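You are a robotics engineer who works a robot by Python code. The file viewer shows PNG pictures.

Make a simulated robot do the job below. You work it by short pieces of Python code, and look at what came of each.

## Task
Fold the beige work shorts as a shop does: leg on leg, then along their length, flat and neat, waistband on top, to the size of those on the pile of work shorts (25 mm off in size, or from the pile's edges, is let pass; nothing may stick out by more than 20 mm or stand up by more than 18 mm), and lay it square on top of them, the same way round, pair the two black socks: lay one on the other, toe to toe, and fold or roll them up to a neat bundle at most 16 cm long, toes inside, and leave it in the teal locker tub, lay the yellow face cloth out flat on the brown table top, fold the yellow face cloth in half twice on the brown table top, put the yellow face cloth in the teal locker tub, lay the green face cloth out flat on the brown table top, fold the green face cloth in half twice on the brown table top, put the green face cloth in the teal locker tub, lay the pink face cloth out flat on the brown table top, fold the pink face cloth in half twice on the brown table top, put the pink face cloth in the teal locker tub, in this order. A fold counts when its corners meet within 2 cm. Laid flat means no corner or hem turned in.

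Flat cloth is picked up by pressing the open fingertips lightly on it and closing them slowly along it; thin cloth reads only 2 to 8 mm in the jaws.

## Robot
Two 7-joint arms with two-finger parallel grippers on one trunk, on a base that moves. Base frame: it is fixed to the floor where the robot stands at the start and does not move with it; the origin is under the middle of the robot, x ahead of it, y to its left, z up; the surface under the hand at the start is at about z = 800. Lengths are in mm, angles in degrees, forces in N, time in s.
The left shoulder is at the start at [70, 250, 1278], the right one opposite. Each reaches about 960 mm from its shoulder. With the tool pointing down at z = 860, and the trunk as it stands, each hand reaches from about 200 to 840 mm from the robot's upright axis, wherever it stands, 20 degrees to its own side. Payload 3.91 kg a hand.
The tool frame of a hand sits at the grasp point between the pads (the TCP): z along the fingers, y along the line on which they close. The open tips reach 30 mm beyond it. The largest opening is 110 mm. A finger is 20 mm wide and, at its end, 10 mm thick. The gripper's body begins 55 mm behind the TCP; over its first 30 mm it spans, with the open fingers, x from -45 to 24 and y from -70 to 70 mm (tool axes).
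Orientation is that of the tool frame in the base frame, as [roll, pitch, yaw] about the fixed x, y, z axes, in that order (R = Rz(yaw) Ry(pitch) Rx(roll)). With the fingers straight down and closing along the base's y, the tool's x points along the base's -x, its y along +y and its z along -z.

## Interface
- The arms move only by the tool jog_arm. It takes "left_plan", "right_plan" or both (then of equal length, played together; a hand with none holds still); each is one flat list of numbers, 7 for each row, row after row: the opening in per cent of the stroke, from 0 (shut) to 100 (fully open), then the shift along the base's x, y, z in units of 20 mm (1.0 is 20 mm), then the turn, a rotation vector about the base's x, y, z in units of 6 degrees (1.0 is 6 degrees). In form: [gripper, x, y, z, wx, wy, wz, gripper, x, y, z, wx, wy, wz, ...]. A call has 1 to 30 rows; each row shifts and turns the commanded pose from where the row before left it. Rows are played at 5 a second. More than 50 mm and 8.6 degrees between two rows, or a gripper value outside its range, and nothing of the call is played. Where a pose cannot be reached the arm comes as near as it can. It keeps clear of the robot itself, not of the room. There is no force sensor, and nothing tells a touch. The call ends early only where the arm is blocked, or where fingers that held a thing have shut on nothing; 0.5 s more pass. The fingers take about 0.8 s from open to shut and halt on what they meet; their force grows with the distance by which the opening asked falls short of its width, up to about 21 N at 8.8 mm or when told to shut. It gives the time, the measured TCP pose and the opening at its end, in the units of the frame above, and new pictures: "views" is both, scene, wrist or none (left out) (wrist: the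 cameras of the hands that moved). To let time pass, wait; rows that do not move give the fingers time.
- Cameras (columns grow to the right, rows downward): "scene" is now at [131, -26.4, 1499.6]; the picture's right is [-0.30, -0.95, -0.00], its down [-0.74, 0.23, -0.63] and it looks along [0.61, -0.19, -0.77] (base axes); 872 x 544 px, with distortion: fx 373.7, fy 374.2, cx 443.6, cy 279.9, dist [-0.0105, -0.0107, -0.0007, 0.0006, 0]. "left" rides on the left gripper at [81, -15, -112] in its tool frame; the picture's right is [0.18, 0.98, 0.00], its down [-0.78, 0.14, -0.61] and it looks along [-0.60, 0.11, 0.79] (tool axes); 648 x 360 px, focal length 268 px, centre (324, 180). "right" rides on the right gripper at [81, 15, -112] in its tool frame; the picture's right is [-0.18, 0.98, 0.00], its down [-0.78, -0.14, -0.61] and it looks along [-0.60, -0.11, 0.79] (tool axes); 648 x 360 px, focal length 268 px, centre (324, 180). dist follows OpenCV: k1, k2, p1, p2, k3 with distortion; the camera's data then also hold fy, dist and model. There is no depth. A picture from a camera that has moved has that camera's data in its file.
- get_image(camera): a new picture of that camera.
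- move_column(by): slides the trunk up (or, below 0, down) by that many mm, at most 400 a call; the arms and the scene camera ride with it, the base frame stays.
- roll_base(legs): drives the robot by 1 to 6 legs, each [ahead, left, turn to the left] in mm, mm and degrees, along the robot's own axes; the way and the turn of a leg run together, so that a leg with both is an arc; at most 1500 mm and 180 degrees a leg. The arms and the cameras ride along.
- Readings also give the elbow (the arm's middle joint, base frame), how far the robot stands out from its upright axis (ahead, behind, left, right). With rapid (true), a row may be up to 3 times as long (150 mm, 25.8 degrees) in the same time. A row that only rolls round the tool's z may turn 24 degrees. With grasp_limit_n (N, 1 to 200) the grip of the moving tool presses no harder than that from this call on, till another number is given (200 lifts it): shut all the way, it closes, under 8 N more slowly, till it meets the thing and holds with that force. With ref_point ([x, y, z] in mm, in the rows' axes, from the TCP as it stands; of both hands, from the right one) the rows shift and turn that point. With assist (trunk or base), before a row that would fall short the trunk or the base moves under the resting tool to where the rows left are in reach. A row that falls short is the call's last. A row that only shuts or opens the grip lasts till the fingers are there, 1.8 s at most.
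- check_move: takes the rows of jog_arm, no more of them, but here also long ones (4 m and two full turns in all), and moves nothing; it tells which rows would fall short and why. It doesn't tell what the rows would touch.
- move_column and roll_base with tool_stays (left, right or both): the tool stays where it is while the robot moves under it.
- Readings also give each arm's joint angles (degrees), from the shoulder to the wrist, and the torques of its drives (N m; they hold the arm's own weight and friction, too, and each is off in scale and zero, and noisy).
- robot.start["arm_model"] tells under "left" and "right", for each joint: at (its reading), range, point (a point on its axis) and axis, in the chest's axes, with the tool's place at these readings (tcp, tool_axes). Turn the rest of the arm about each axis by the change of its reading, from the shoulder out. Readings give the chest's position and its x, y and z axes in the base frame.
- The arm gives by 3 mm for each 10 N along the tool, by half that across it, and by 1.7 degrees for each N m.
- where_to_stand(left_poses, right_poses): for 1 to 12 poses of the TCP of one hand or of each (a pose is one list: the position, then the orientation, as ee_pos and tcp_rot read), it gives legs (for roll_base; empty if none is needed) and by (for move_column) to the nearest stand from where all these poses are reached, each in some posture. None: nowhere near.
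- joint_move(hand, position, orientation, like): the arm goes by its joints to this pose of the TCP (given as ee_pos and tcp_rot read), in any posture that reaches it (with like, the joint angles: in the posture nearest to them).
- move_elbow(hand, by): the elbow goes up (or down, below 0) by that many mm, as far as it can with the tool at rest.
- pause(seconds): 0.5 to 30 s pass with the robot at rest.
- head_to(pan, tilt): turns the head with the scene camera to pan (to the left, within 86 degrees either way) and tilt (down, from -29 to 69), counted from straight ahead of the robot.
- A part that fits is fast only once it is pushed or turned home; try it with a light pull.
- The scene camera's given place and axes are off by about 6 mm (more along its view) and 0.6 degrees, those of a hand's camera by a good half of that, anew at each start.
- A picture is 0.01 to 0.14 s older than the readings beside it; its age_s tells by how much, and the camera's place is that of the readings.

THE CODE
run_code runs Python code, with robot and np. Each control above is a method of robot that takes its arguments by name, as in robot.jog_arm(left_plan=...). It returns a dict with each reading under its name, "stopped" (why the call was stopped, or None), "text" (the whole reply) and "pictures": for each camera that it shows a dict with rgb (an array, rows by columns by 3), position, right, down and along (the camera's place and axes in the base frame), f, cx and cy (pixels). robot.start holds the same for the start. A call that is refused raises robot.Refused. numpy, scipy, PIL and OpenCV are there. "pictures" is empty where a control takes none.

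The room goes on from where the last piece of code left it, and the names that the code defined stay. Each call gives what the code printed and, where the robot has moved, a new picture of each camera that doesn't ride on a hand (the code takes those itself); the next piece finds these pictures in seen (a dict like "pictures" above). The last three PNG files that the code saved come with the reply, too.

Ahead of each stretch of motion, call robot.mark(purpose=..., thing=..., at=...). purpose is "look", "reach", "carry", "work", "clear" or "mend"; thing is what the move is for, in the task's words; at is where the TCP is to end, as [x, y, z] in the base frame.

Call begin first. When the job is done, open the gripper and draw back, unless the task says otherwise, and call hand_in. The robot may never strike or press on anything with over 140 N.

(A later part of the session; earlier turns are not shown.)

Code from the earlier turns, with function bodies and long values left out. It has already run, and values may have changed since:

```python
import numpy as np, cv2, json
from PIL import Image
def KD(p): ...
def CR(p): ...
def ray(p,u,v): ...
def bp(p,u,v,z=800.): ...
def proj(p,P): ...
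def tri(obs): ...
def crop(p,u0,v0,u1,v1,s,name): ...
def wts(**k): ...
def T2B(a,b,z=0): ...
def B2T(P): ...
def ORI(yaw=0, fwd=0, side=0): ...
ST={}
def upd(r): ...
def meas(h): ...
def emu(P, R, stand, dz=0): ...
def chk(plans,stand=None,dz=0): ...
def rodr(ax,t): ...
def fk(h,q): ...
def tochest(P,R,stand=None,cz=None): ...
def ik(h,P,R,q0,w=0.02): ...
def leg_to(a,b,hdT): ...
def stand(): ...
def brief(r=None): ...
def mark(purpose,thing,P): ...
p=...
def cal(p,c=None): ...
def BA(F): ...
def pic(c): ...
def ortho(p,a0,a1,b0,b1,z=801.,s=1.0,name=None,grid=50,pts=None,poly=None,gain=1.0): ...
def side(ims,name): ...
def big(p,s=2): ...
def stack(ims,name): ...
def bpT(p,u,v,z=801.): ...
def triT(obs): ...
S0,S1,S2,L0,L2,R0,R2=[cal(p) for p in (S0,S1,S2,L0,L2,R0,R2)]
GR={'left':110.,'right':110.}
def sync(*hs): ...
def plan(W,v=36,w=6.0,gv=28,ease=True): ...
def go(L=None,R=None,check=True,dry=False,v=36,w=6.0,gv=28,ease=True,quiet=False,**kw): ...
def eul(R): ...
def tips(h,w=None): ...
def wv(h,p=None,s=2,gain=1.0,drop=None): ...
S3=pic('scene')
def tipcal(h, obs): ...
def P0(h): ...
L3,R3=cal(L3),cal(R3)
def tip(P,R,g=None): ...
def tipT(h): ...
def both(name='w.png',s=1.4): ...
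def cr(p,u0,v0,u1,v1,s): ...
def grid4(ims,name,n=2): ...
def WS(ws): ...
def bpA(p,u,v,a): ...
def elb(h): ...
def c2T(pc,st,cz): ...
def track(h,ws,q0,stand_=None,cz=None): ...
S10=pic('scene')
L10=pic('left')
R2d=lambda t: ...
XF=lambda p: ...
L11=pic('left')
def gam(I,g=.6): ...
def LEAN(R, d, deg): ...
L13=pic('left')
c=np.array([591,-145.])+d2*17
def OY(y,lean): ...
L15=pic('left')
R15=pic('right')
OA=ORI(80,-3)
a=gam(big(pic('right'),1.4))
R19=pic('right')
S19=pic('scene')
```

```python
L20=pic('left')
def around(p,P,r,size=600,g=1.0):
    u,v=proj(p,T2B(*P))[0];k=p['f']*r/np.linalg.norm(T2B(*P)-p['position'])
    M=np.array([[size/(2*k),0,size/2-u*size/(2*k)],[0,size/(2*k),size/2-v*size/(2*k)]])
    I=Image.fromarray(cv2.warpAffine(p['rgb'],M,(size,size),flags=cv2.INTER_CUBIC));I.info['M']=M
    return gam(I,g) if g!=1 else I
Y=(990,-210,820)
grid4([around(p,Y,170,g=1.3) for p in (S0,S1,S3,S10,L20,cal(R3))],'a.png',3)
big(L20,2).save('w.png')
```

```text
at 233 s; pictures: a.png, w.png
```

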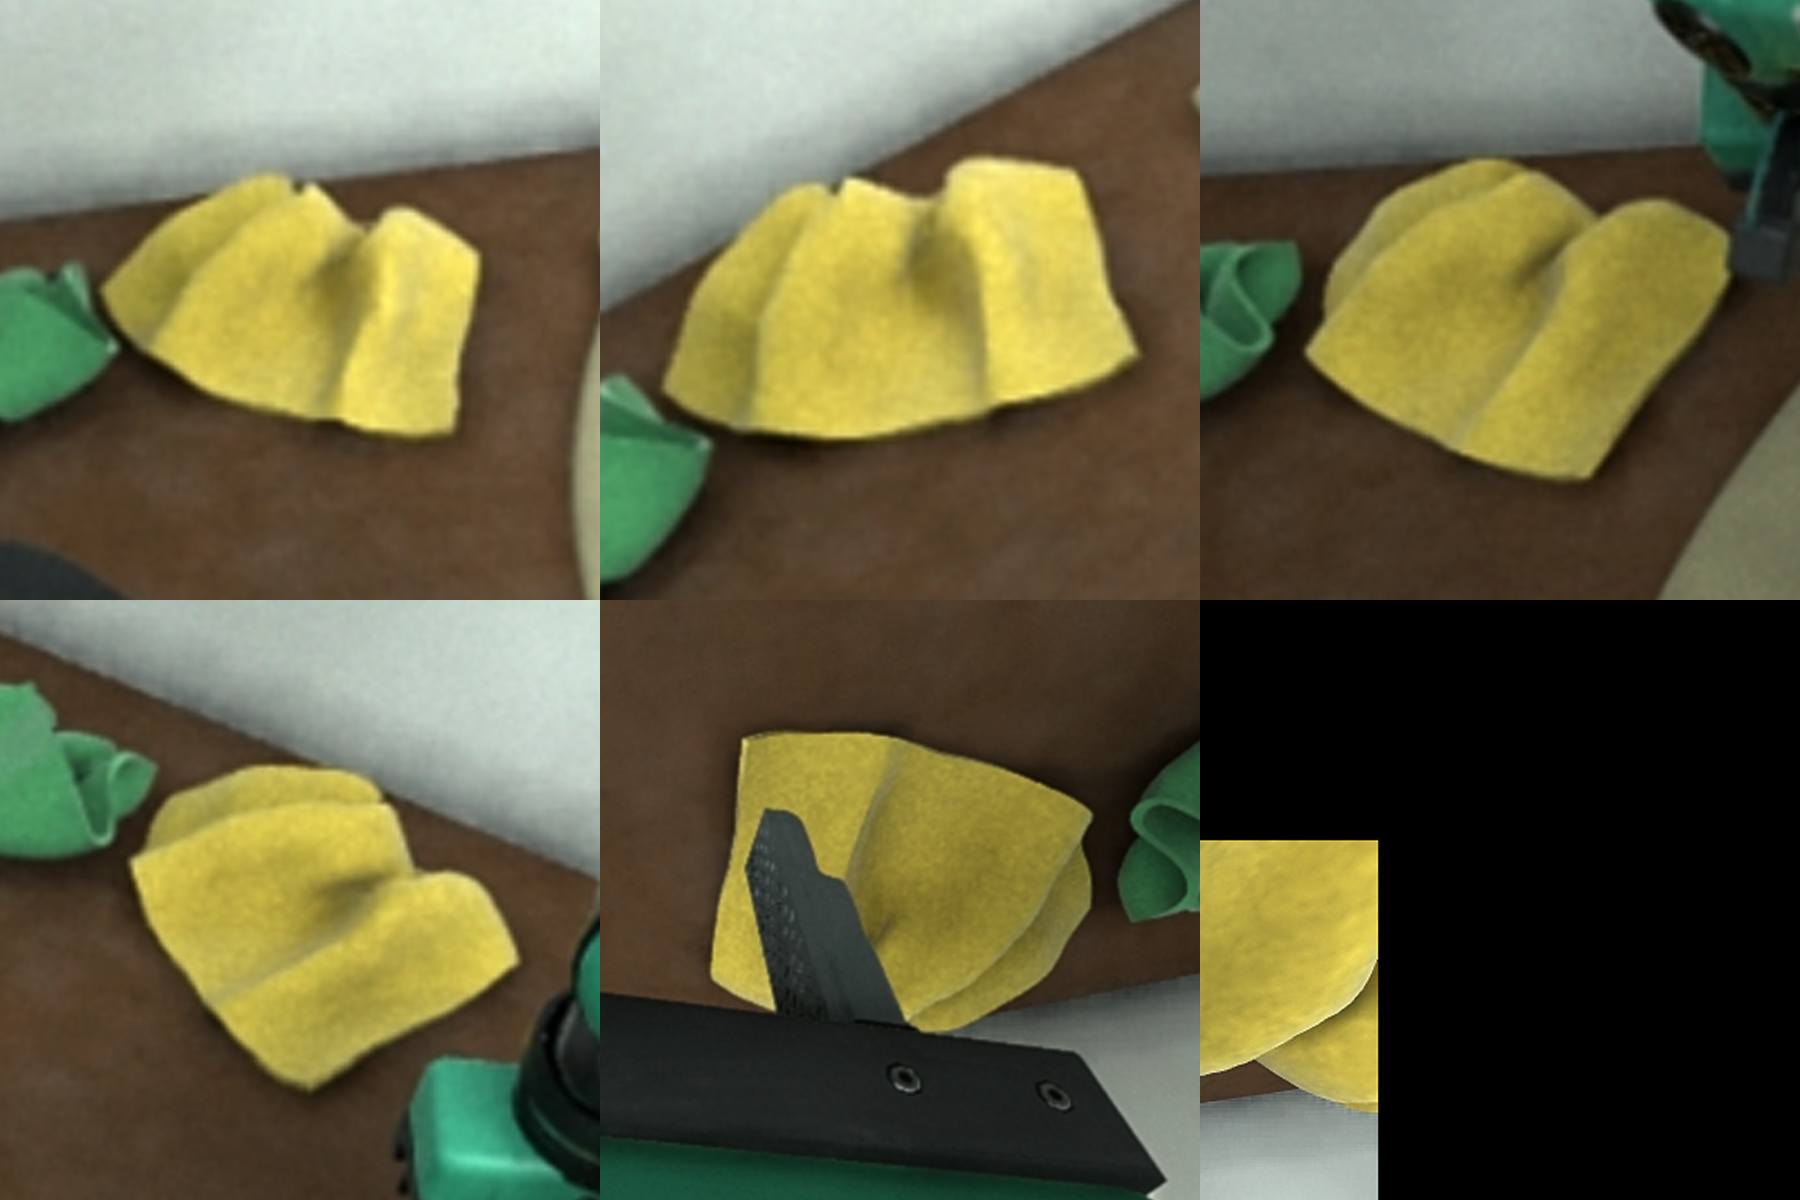

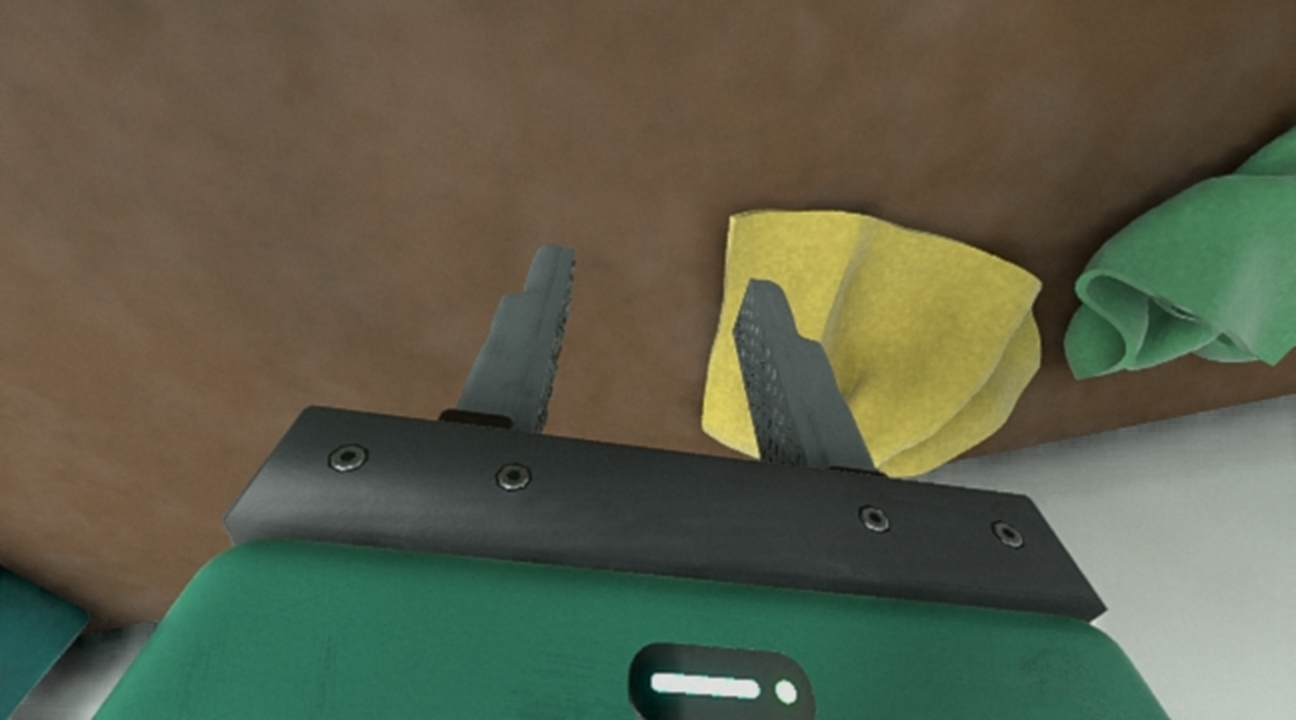

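```python
grid4([around(p,Y,190,g=1.0) for p in (L10,L11,L13,L15,R15,cal(R2))],'a.png',3)
side([big(cal(R3),1.4),big(L10,1.4)],'w.png')
cr(L20,340,90,540,250,8).save('c.png')
```

```text
at 233 s; pictures: a.png, w.png, c.png
```

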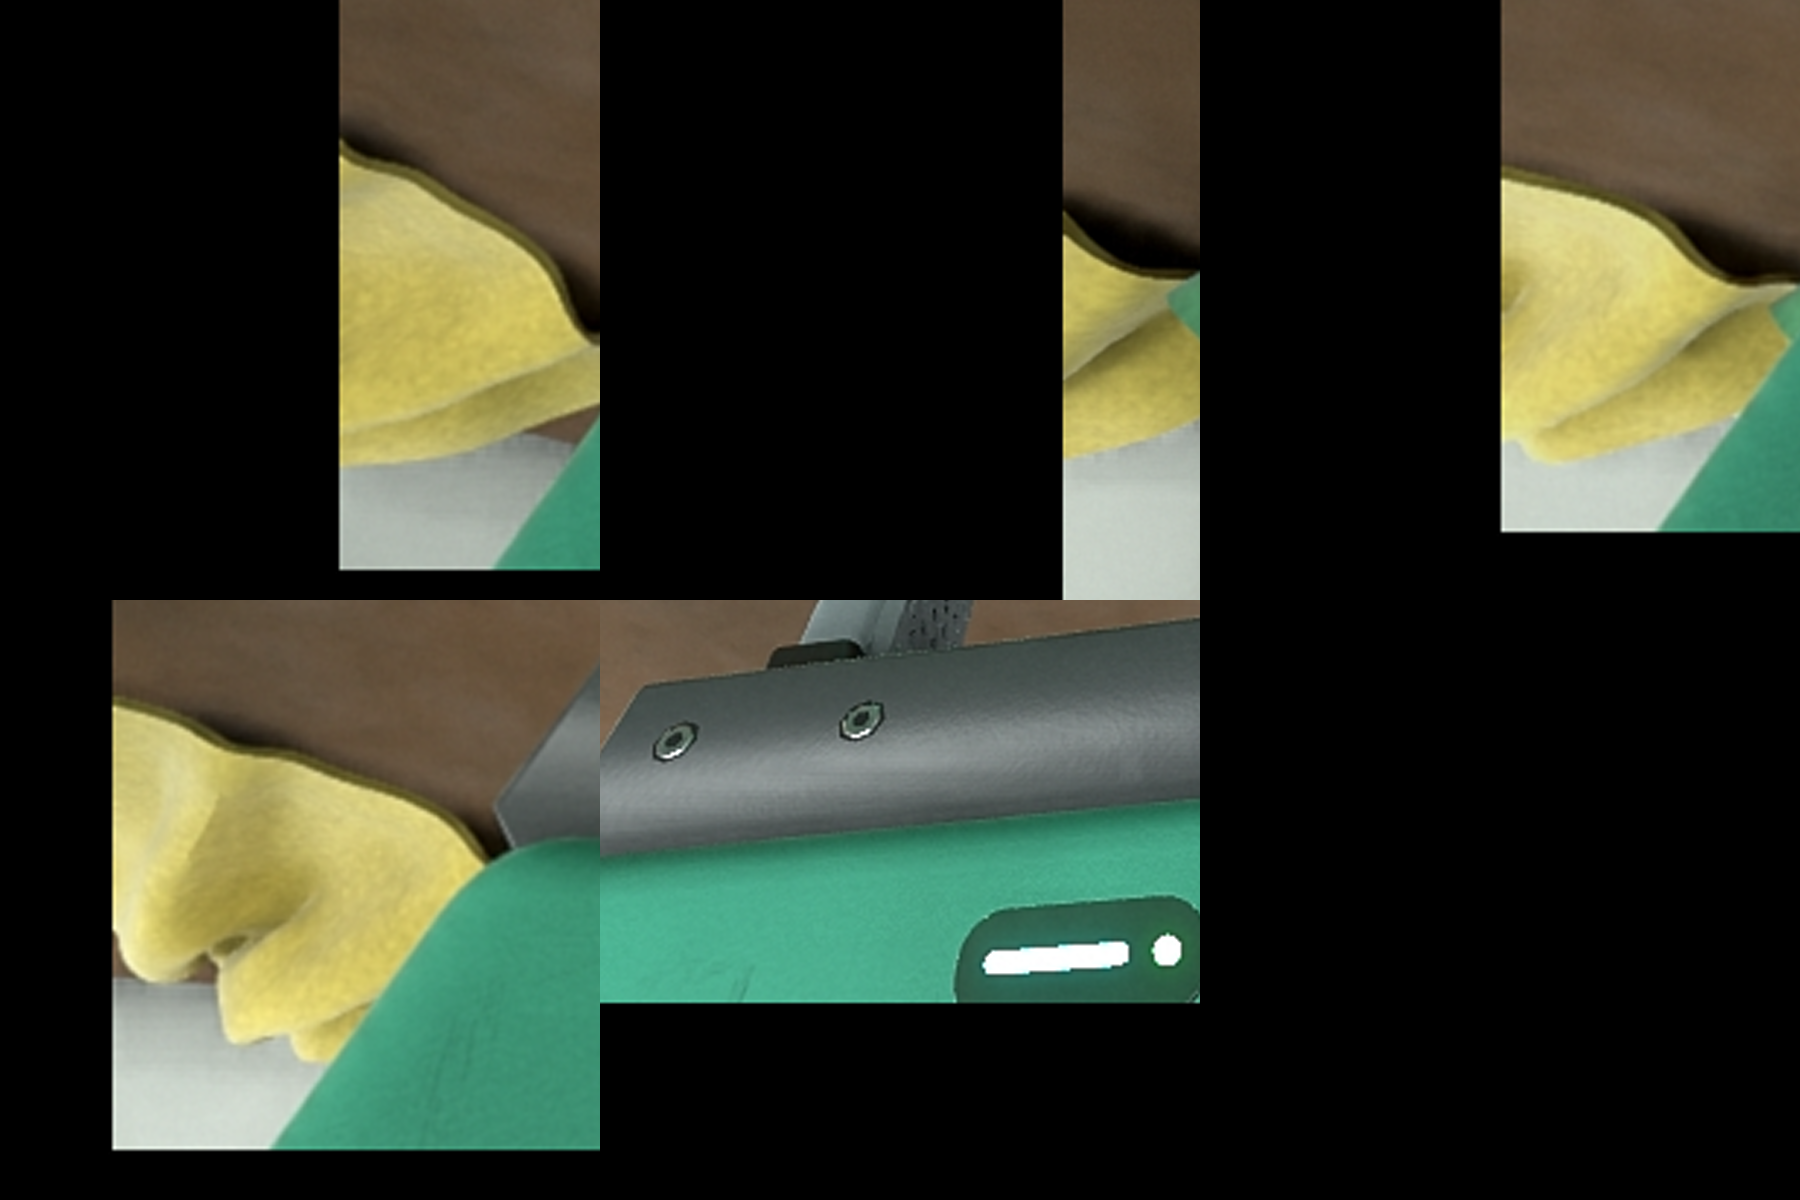

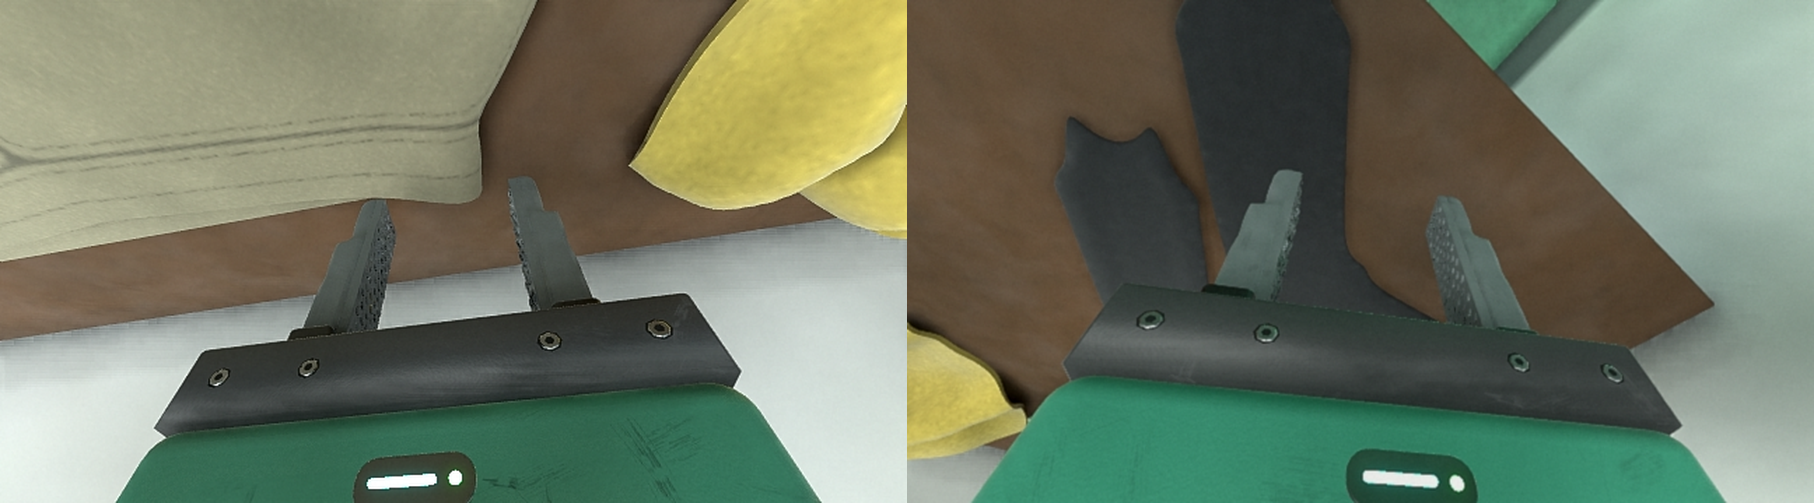

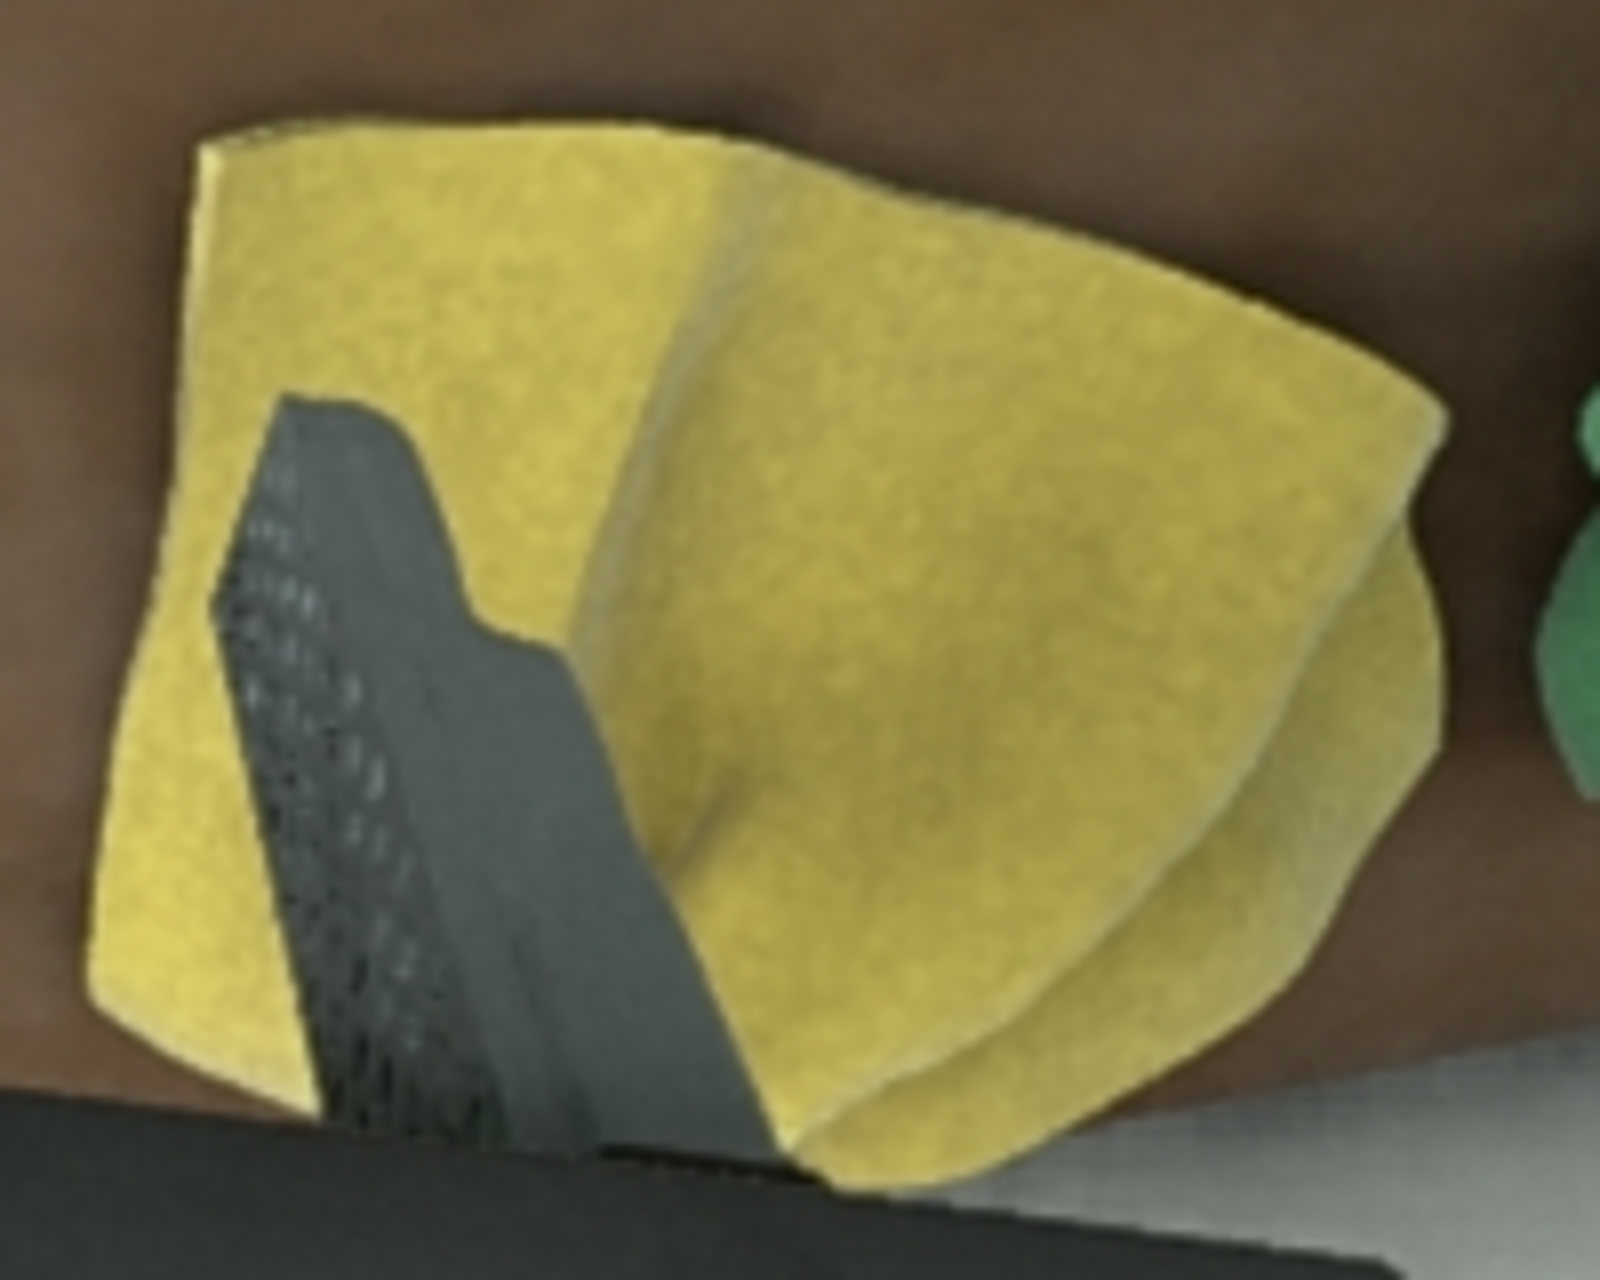

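```python
S20=pic('scene')
print(triT([(L20,365.5,107.5),(S20,180,304.5),(S10,552.5,252),(S0,482,220.5)]))
print('P2',triT([(L20,521,142.5),(S10,510.5,200)]),'P3',triT([(L20,351,214),(S10,602,221),(S20,218.5,245)]))
mark('reach','corner of the yellow face cloth',T2B(900,-262,860))
OY1=ORI(-73,0)
go(L=[((880,-275,920),ORI(-55,0),46),tip((898,-262,840),OY1,44)],R=[((880,-1060,1040),ORI(90,0,20),50),((780,-900,1060),ORI(90,0,45),44)])
L21=pic('left');R21=pic('right')
side([wv('left',L21,1.4,drop=802),big(R21,1.4)],'w.png')
ortho(L21,840,980,-340,-180,z=806,s=5,grid=20,name='o1.png')
```

```text
(array([ 881.3, -269.1,  807.3]), array([1.3, 3.4, 2.4, 0.2]))
P2 (array([ 968.4, -118.7,  814.3]), array([2.4, 2.4])) P3 (array([1030.7, -321.3,  806.3]), array([2.8, 1.8, 1.1]))
left 10 rows T [ 897.4 -260.5  869. ] lag [-0.6  1.5 -1. ] rot 0.2 w 44.1 q [ 69  51 -77  74  79 -83 -50]
right 10 rows T [ 779.4 -900.1 1060.6] lag [-0.6 -0.1  0.6] rot 0.3 w 44.5 q [ 65  59 -58 106 113 -72 -49]
at 235 s; pictures: scene, w.png, o1.png
```

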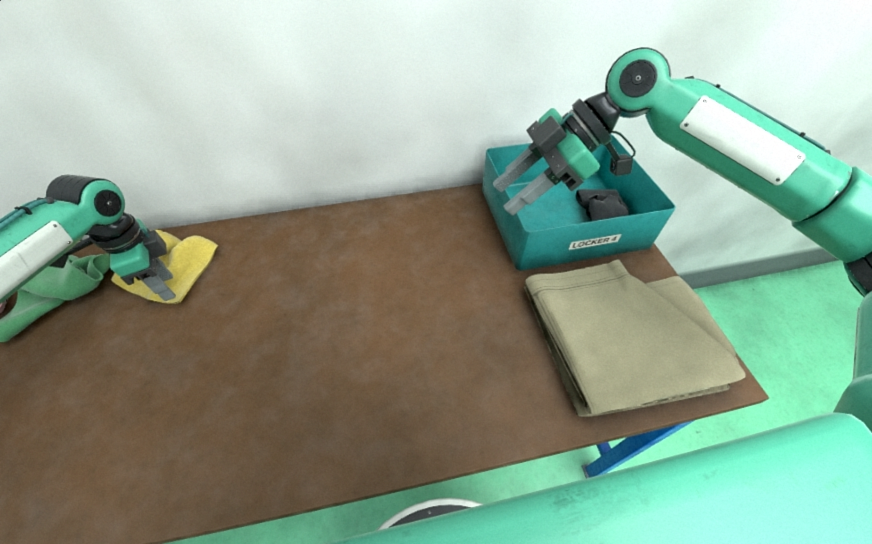

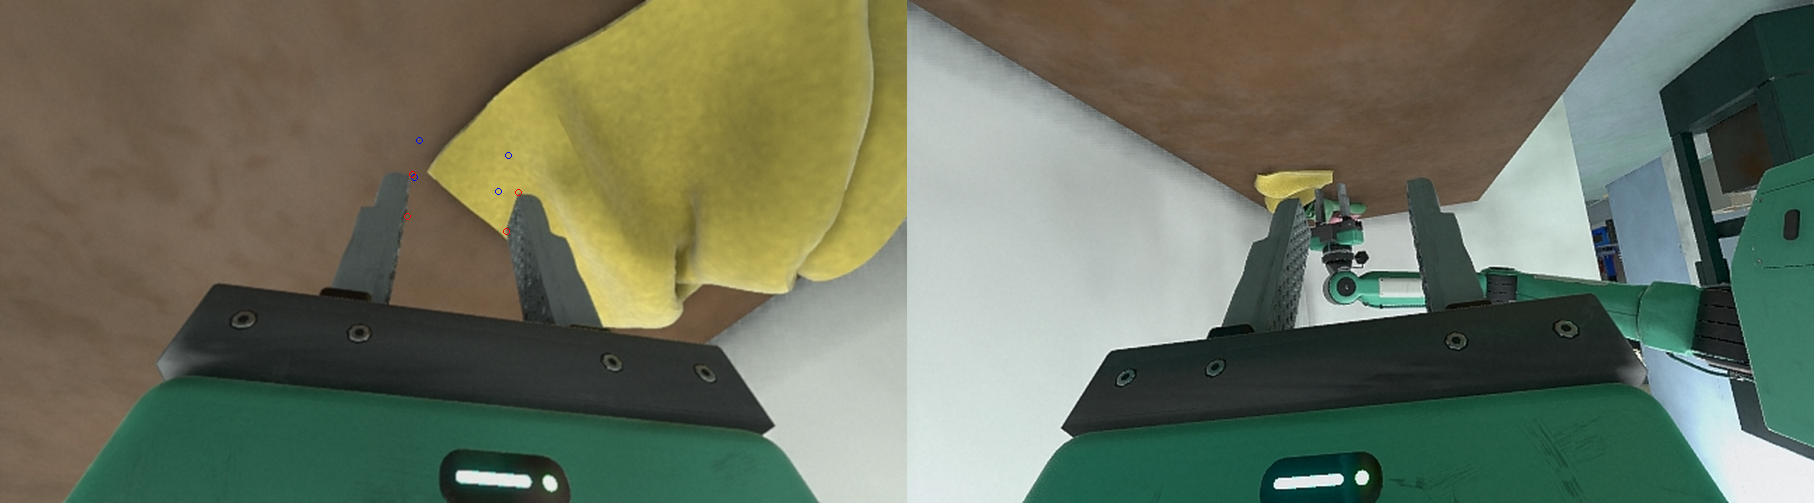

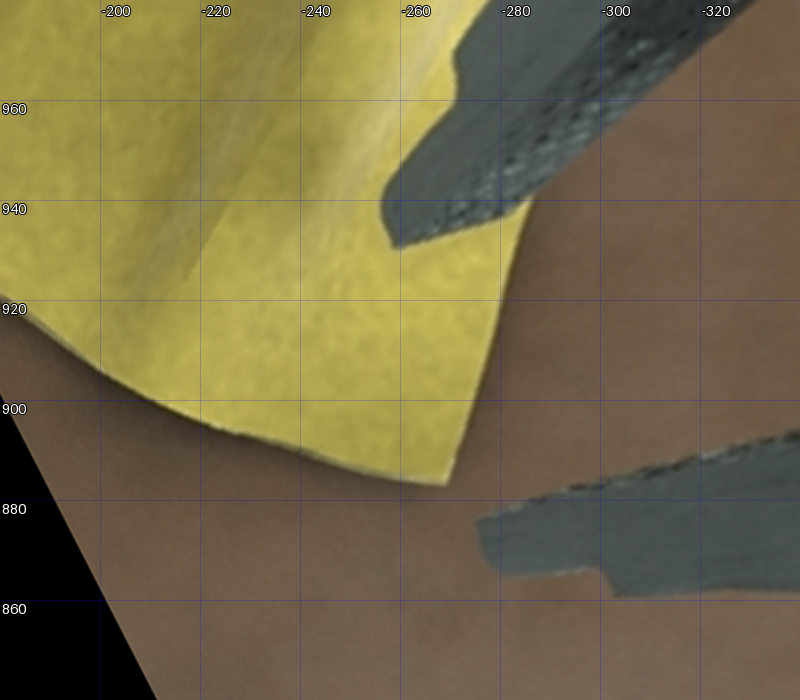

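```python
import inspect
S=pic('scene');L=pic('left');Rr=pic('right')
from PIL import Image
Image.fromarray(S['rgb']).resize((1744,1088),Image.LANCZOS).save('s.png')
Image.fromarray(L['rgb']).resize((1296,720),Image.LANCZOS).save('l.png')
Image.fromarray(Rr['rgb']).resize((1296,720),Image.LANCZOS).save('r.png')
print(tipT('left'),tipT('right'),stand())
```

```text
[ 897.4 -260.6  839. ] [ 779.4 -879.  1039.3] [ 2.220e+02 -6.802e+02 -2.000e-01]
at 235 s; pictures: s.png, l.png, r.png
```

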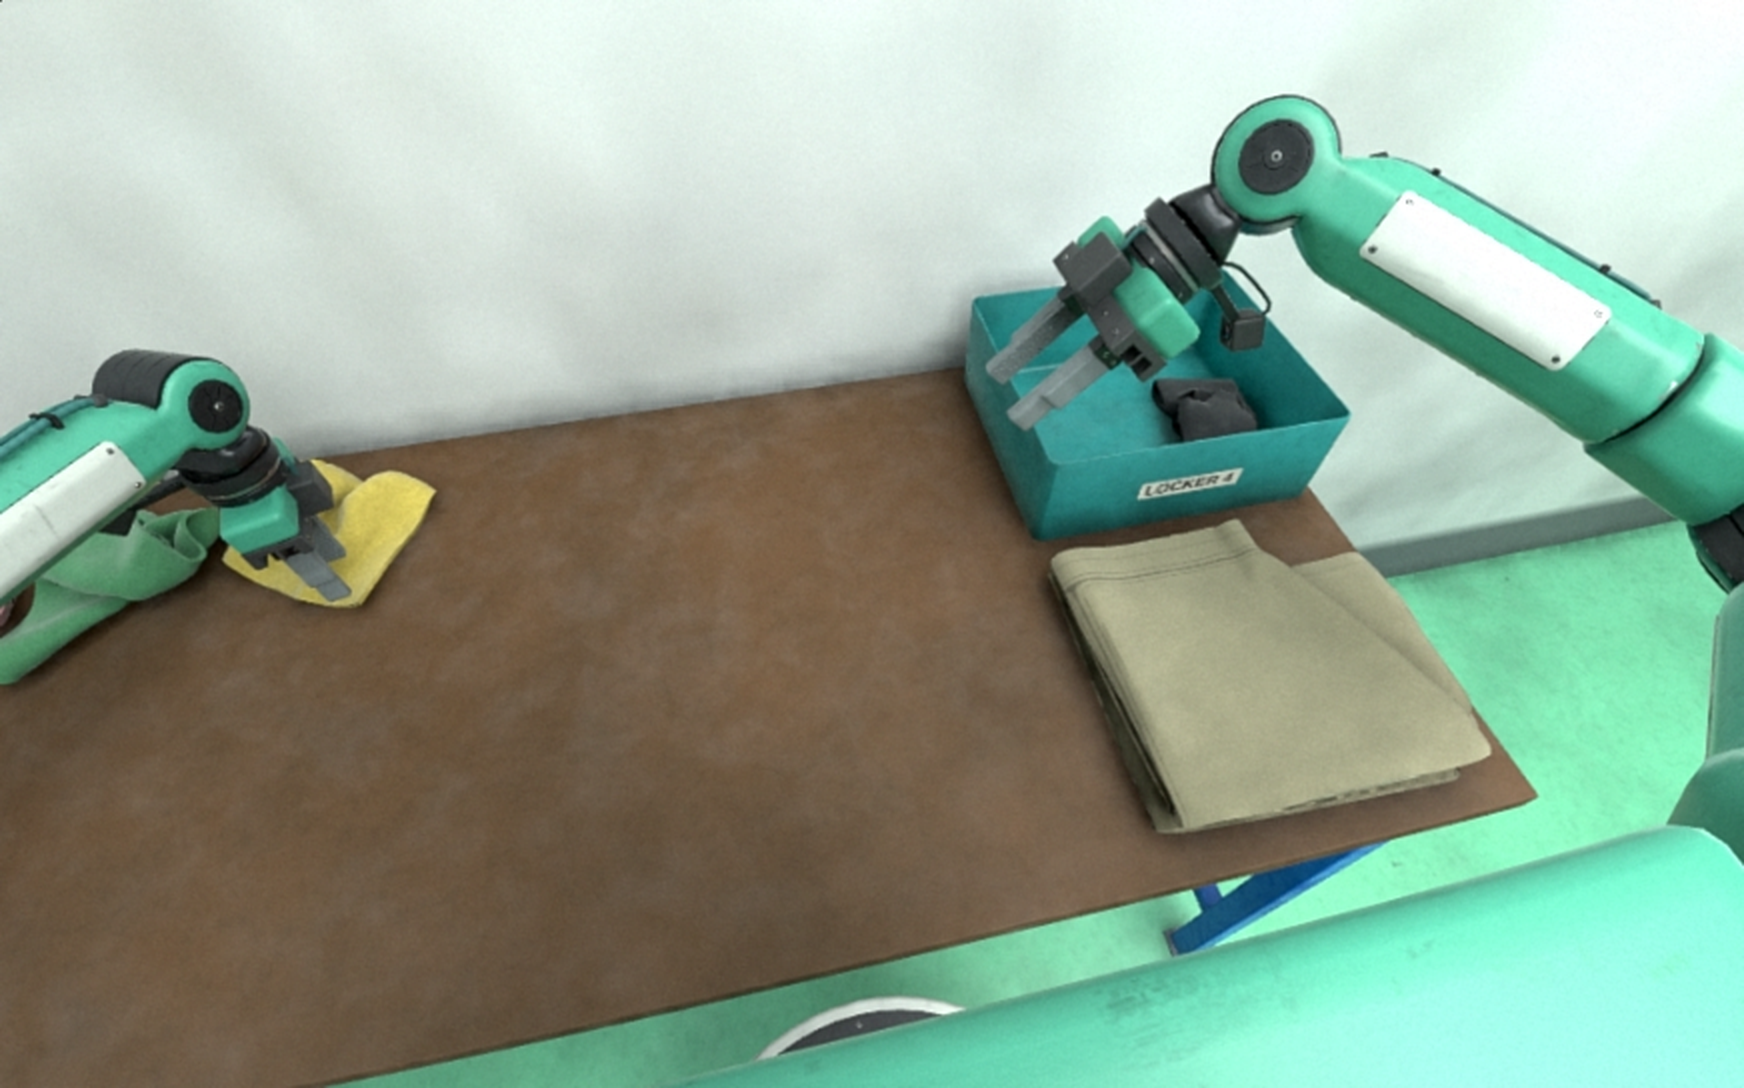

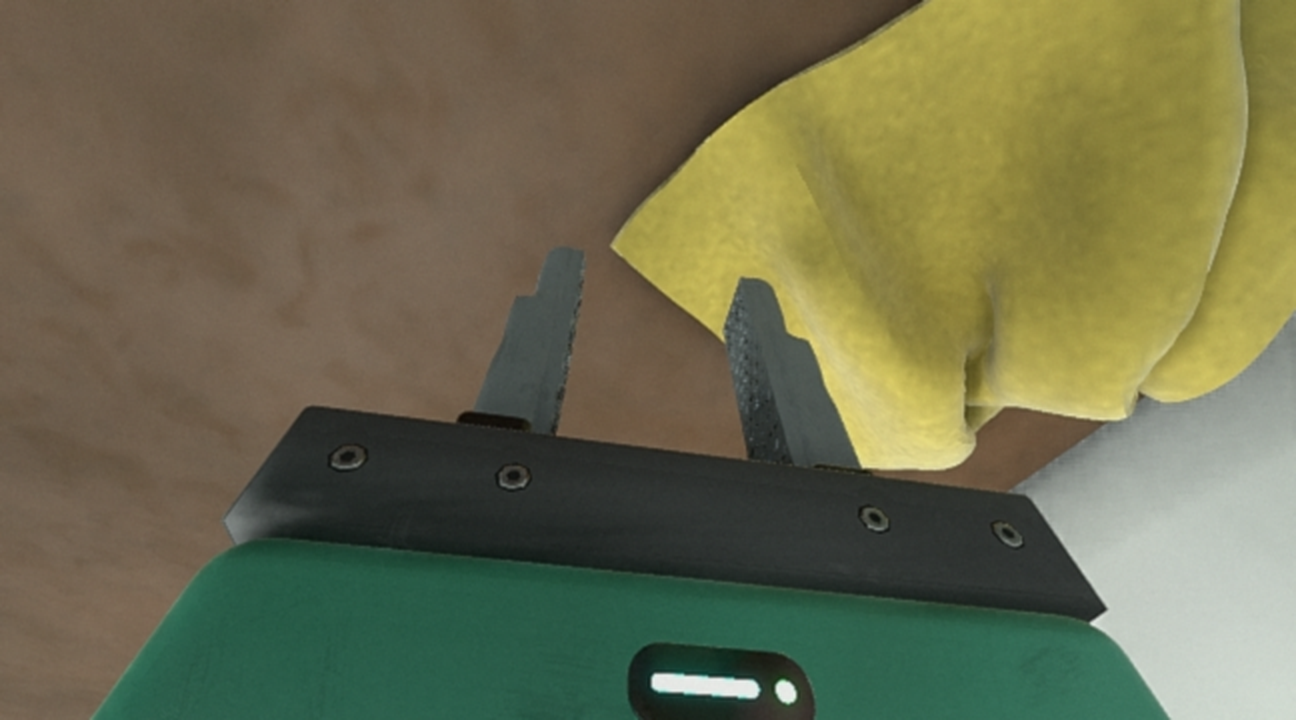

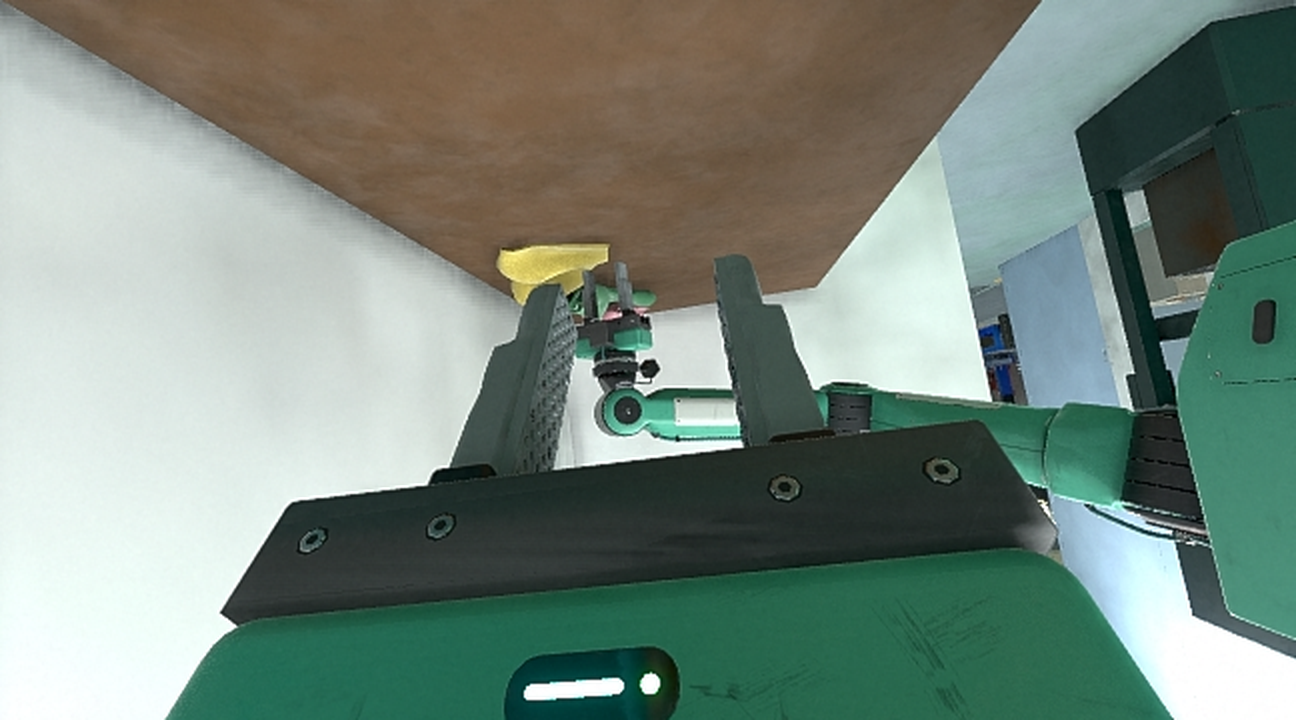

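```python
print(bpT(L,611/2,245/2,803), GR, ST.keys() if hasattr(ST,'keys') else None)
o=ortho(L,820,1080,-380,-100,803,3,'o.png',grid=20,pts=[(883,-269),(898,-260)])
```

```text
[ 883.6 -270.   803. ] {'left': 44.0, 'right': 44.0} dict_keys(['stopped', 't', 'left_ee_pos', 'left_tcp_rot', 'left_gripper_width', 'left_joint angles', 'left_joint torques', 'left_elbow', 'right_ee_pos', 'right_tcp_rot', 'right_gripper_width', 'right_joint angles', 'right_joint torques', 'right_elbow', 'trunk travel left (down, up)', 'robot x, y, heading', 'stands out', 'chest position', 'chest axes', 'head pan, tilt', 'arm_model', "left joints allow a turn about the tool's z of", "right joints allow a turn about the tool's z of"])
at 235 s; pictures: o.png
```

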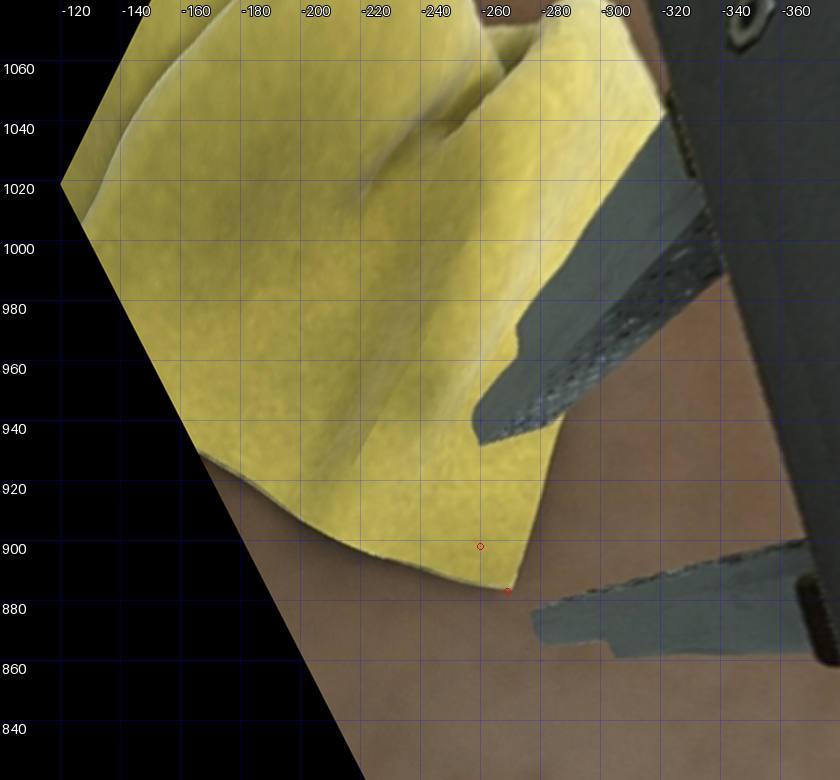

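```python
def fingers(P,R,g):
    # P tip centre (table coords), R base-rotation -> returns heights of -y and +y finger tips
    y=B2T(R[:,1]*100)/100
    return (np.array(P)-y*(g/2+5)).round(1),(np.array(P)+y*(g/2+5)).round(1)
R0=OY(-59,-4)
print(B2T(R0[:,1]*100),B2T(R0[:,2]*100))
c=np.array([883.5,-270]);d=np.array([0.857,0.515])
p=c+14*d
print(fingers([p[0],p[1],801],R0,42))
```

```text
Traceback (most recent call last):
  File "code83", line 7, in <module>
    print(B2T(R0[:,1]*100),B2T(R0[:,2]*100))
              ~~^^^^^
TypeError: Single rotation is not subscriptable.
at 235 s; pictures: none, as the robot has not moved
```

```python
def axT(R):
    M=R.as_matrix()
    return [np.array(B2T(M[:,i]*100))/100 for i in range(3)]
def fingers(P,R,g):
    y=axT(R)[1]
    return (np.array(P)-y*(g/2+5)).round(1),(np.array(P)+y*(g/2+5)).round(1)
R0=OY(-59,-4)
print(axT(R0), axT(ORI(-59,0)))
c=np.array([883.5,-270]);d=np.array([0.857,0.515])
p=c+14*d
print(fingers([p[0],p[1],801],R0,42))
print(tip([p[0],p[1],801],R0,42))
```

```text
[array([-5.15038075e-01,  8.57167301e-01,  1.38777878e-17]), array([0.85507928, 0.51378347, 0.06975647]), array([ 0.05979297,  0.03592724, -0.99756405])] [array([-5.15038075e-01,  8.57167301e-01, -6.16297582e-33]), array([8.57167301e-01, 5.15038075e-01, 1.22464680e-16]), array([ 1.04972719e-16,  6.30739730e-17, -1.00000000e+00])]
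(array([ 873.3, -276.1,  799.2]), array([ 917.7, -249.4,  802.8]))
((np.float64(893.7042109508276), np.float64(-263.8678171984907), np.float64(830.9269215077948)), Rotation.from_matrix(array([[-4.22618262e-01,  9.04100067e-01,  6.32208354e-02],
                            [ 9.06307787e-01,  4.21588785e-01,  2.94803597e-02],
                            [ 1.38777878e-17,  6.97564737e-02, -9.97564050e-01]])), 42)
at 235 s; pictures: none, as the robot has not moved
```

```python
mark('reach','yellow face cloth',T2B(p[0],p[1],831))
go(L=[tip([p[0],p[1],814],R0,42),tip([p[0],p[1],801.5],R0,42)],v=[20,8])
La=pic('left')
print(tipT('left'))
Image.fromarray(La['rgb']).resize((1296,720),Image.LANCZOS).save('l.png')
```

```text
left 4 rows T [ 893.6 -262.6  832.2] lag [-0.1  1.2  0.8] rot 0.3 w 41.3 q [ 66  51 -79  76  74 -77 -33]
[ 895.6 -261.5  802.3]
at 237 s; pictures: scene, l.png
```

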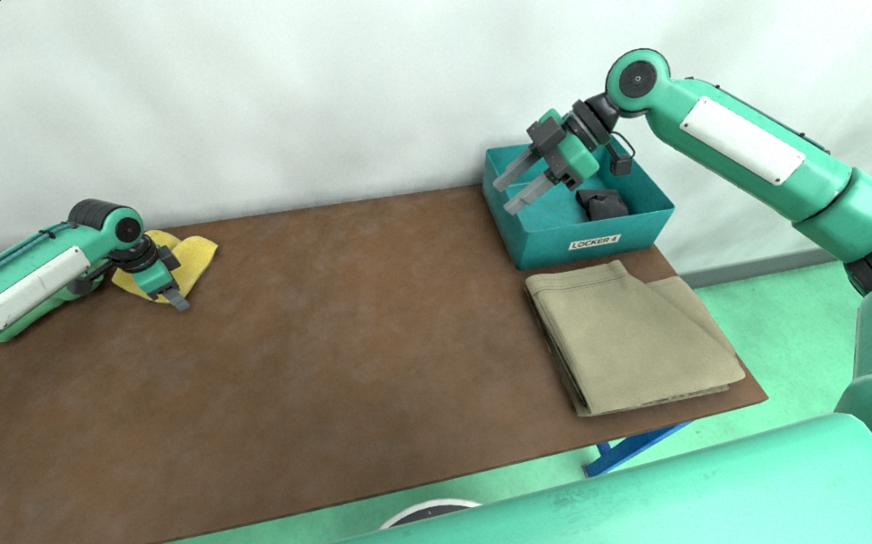

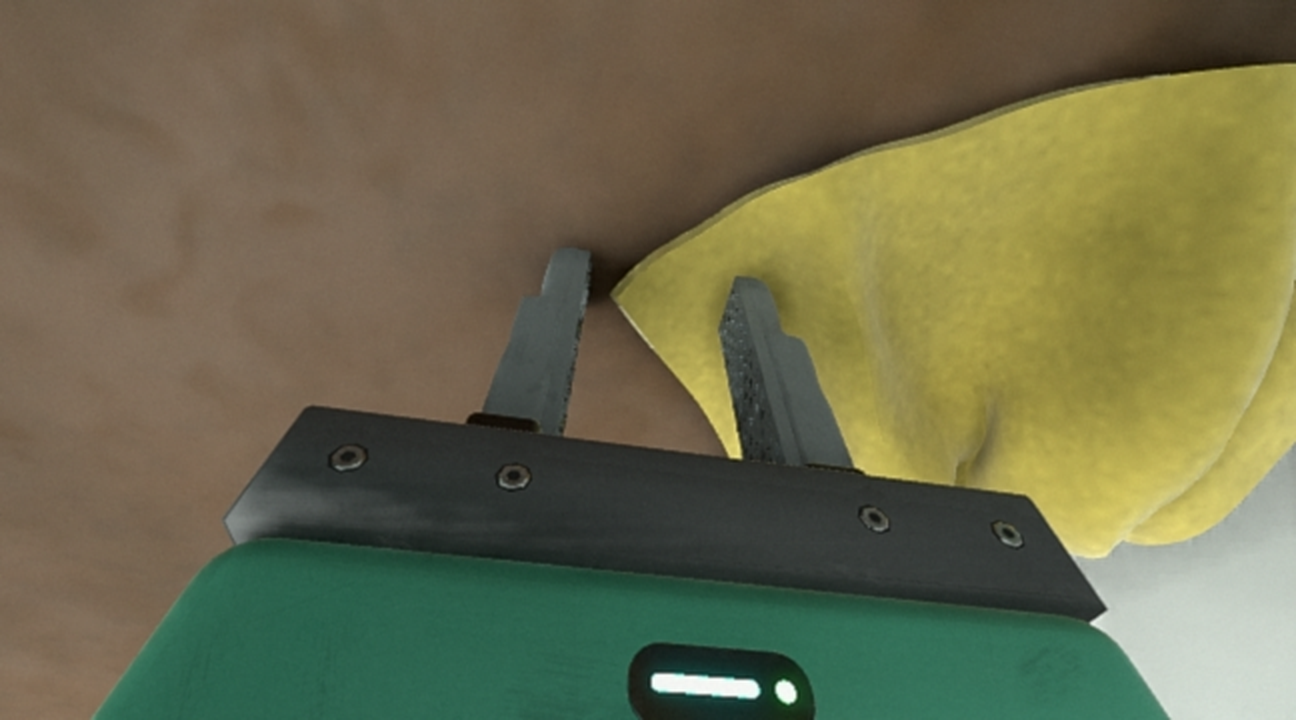

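```python
p2=p+12*d
go(L=[tip([p[0],p[1],799.5],R0,42),tip([p2[0],p2[1],799.5],R0,14),(None,None,0)],v=6,gv=6,ease=False)
La=pic('left')
print(tipT('left'))
Image.fromarray(La['rgb']).resize((1296,720),Image.LANCZOS).save('l.png')
```

```text
left 8 rows T [ 905.  -256.6  832.9] lag [1.  1.1 3.5] rot 0.2 w 7.0 q [ 67  50 -79  73  74 -77 -35]
[ 906.8 -255.4  803. ]
at 244 s; pictures: scene, l.png
```

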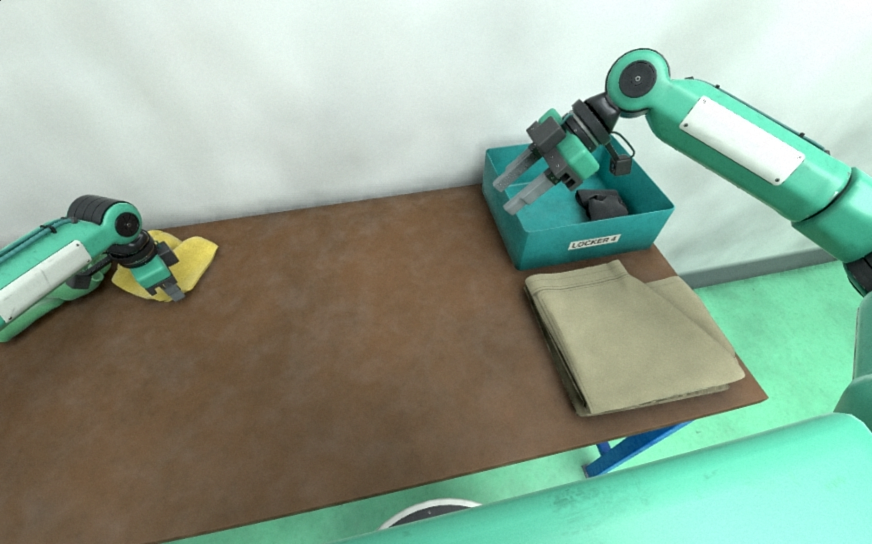

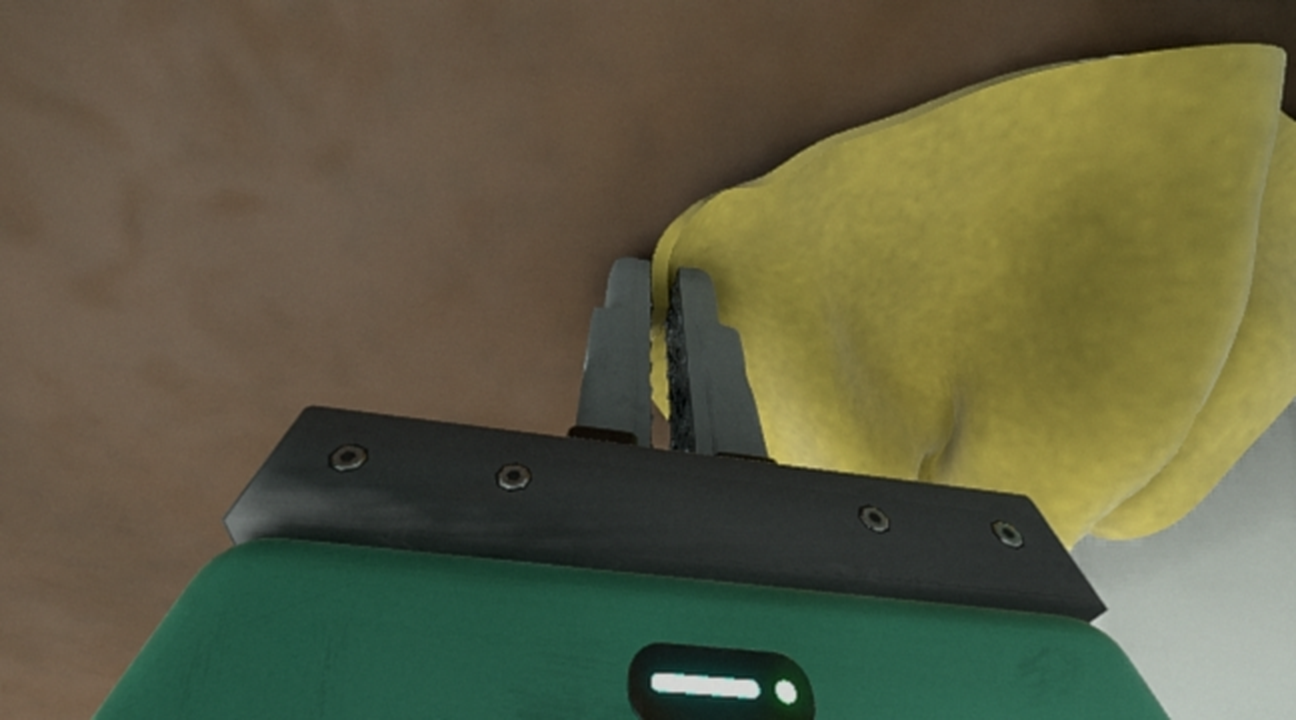

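```python
for Rh in [ORI(-90,30,-20),ORI(-90,45,0),ORI(-90,20,-30),ORI(-90,0,0)]:
    try:
        print(go(L=[tip([905,-275,900],ORI(-65,8,0)),tip([860,-400,1120],ORI(-80,20,-8)),tip([800,-560,1240],Rh)],dry=True))
    except Exception as e: print('X',str(e)[:300])
```

```text
16 rows; CHECK: every row is in reach
None
16 rows; CHECK: every row is in reach
None
16 rows; CHECK: every row is in reach
None
16 rows; CHECK: every row is in reach
None
at 244 s; pictures: scene
```

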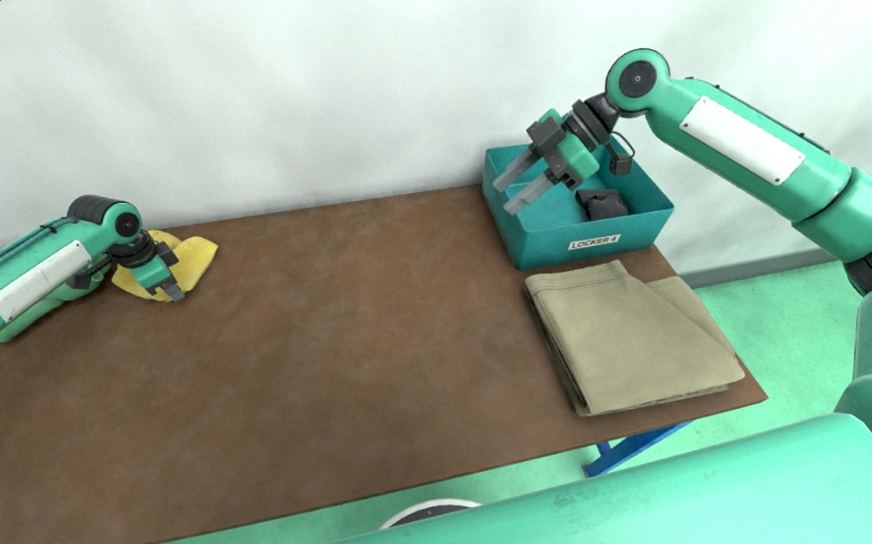

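```python
mark('carry','yellow face cloth',T2B(800,-560,1268))
go(L=[tip([912,-265,900],ORI(-65,5,0)),tip([870,-380,1130],ORI(-80,12,0)),tip([800,-560,1240],ORI(-90,15,0))],v=34)
upd(robot.head_to(pan=0,tilt=46))
S=pic('scene');L=pic('left');Rr=pic('right')
Image.fromarray(S['rgb']).resize((1744,1088),Image.LANCZOS).save('s.png')
both()
```

```text
left 18 rows T [ 792.7 -559.2 1268.4] lag [ 0.5  0.8 -0.6] rot 0.3 w 2.7 q [ 114   33  -82  100  100 -101  -22]
at 250 s; pictures: scene, s.png, w.png
```

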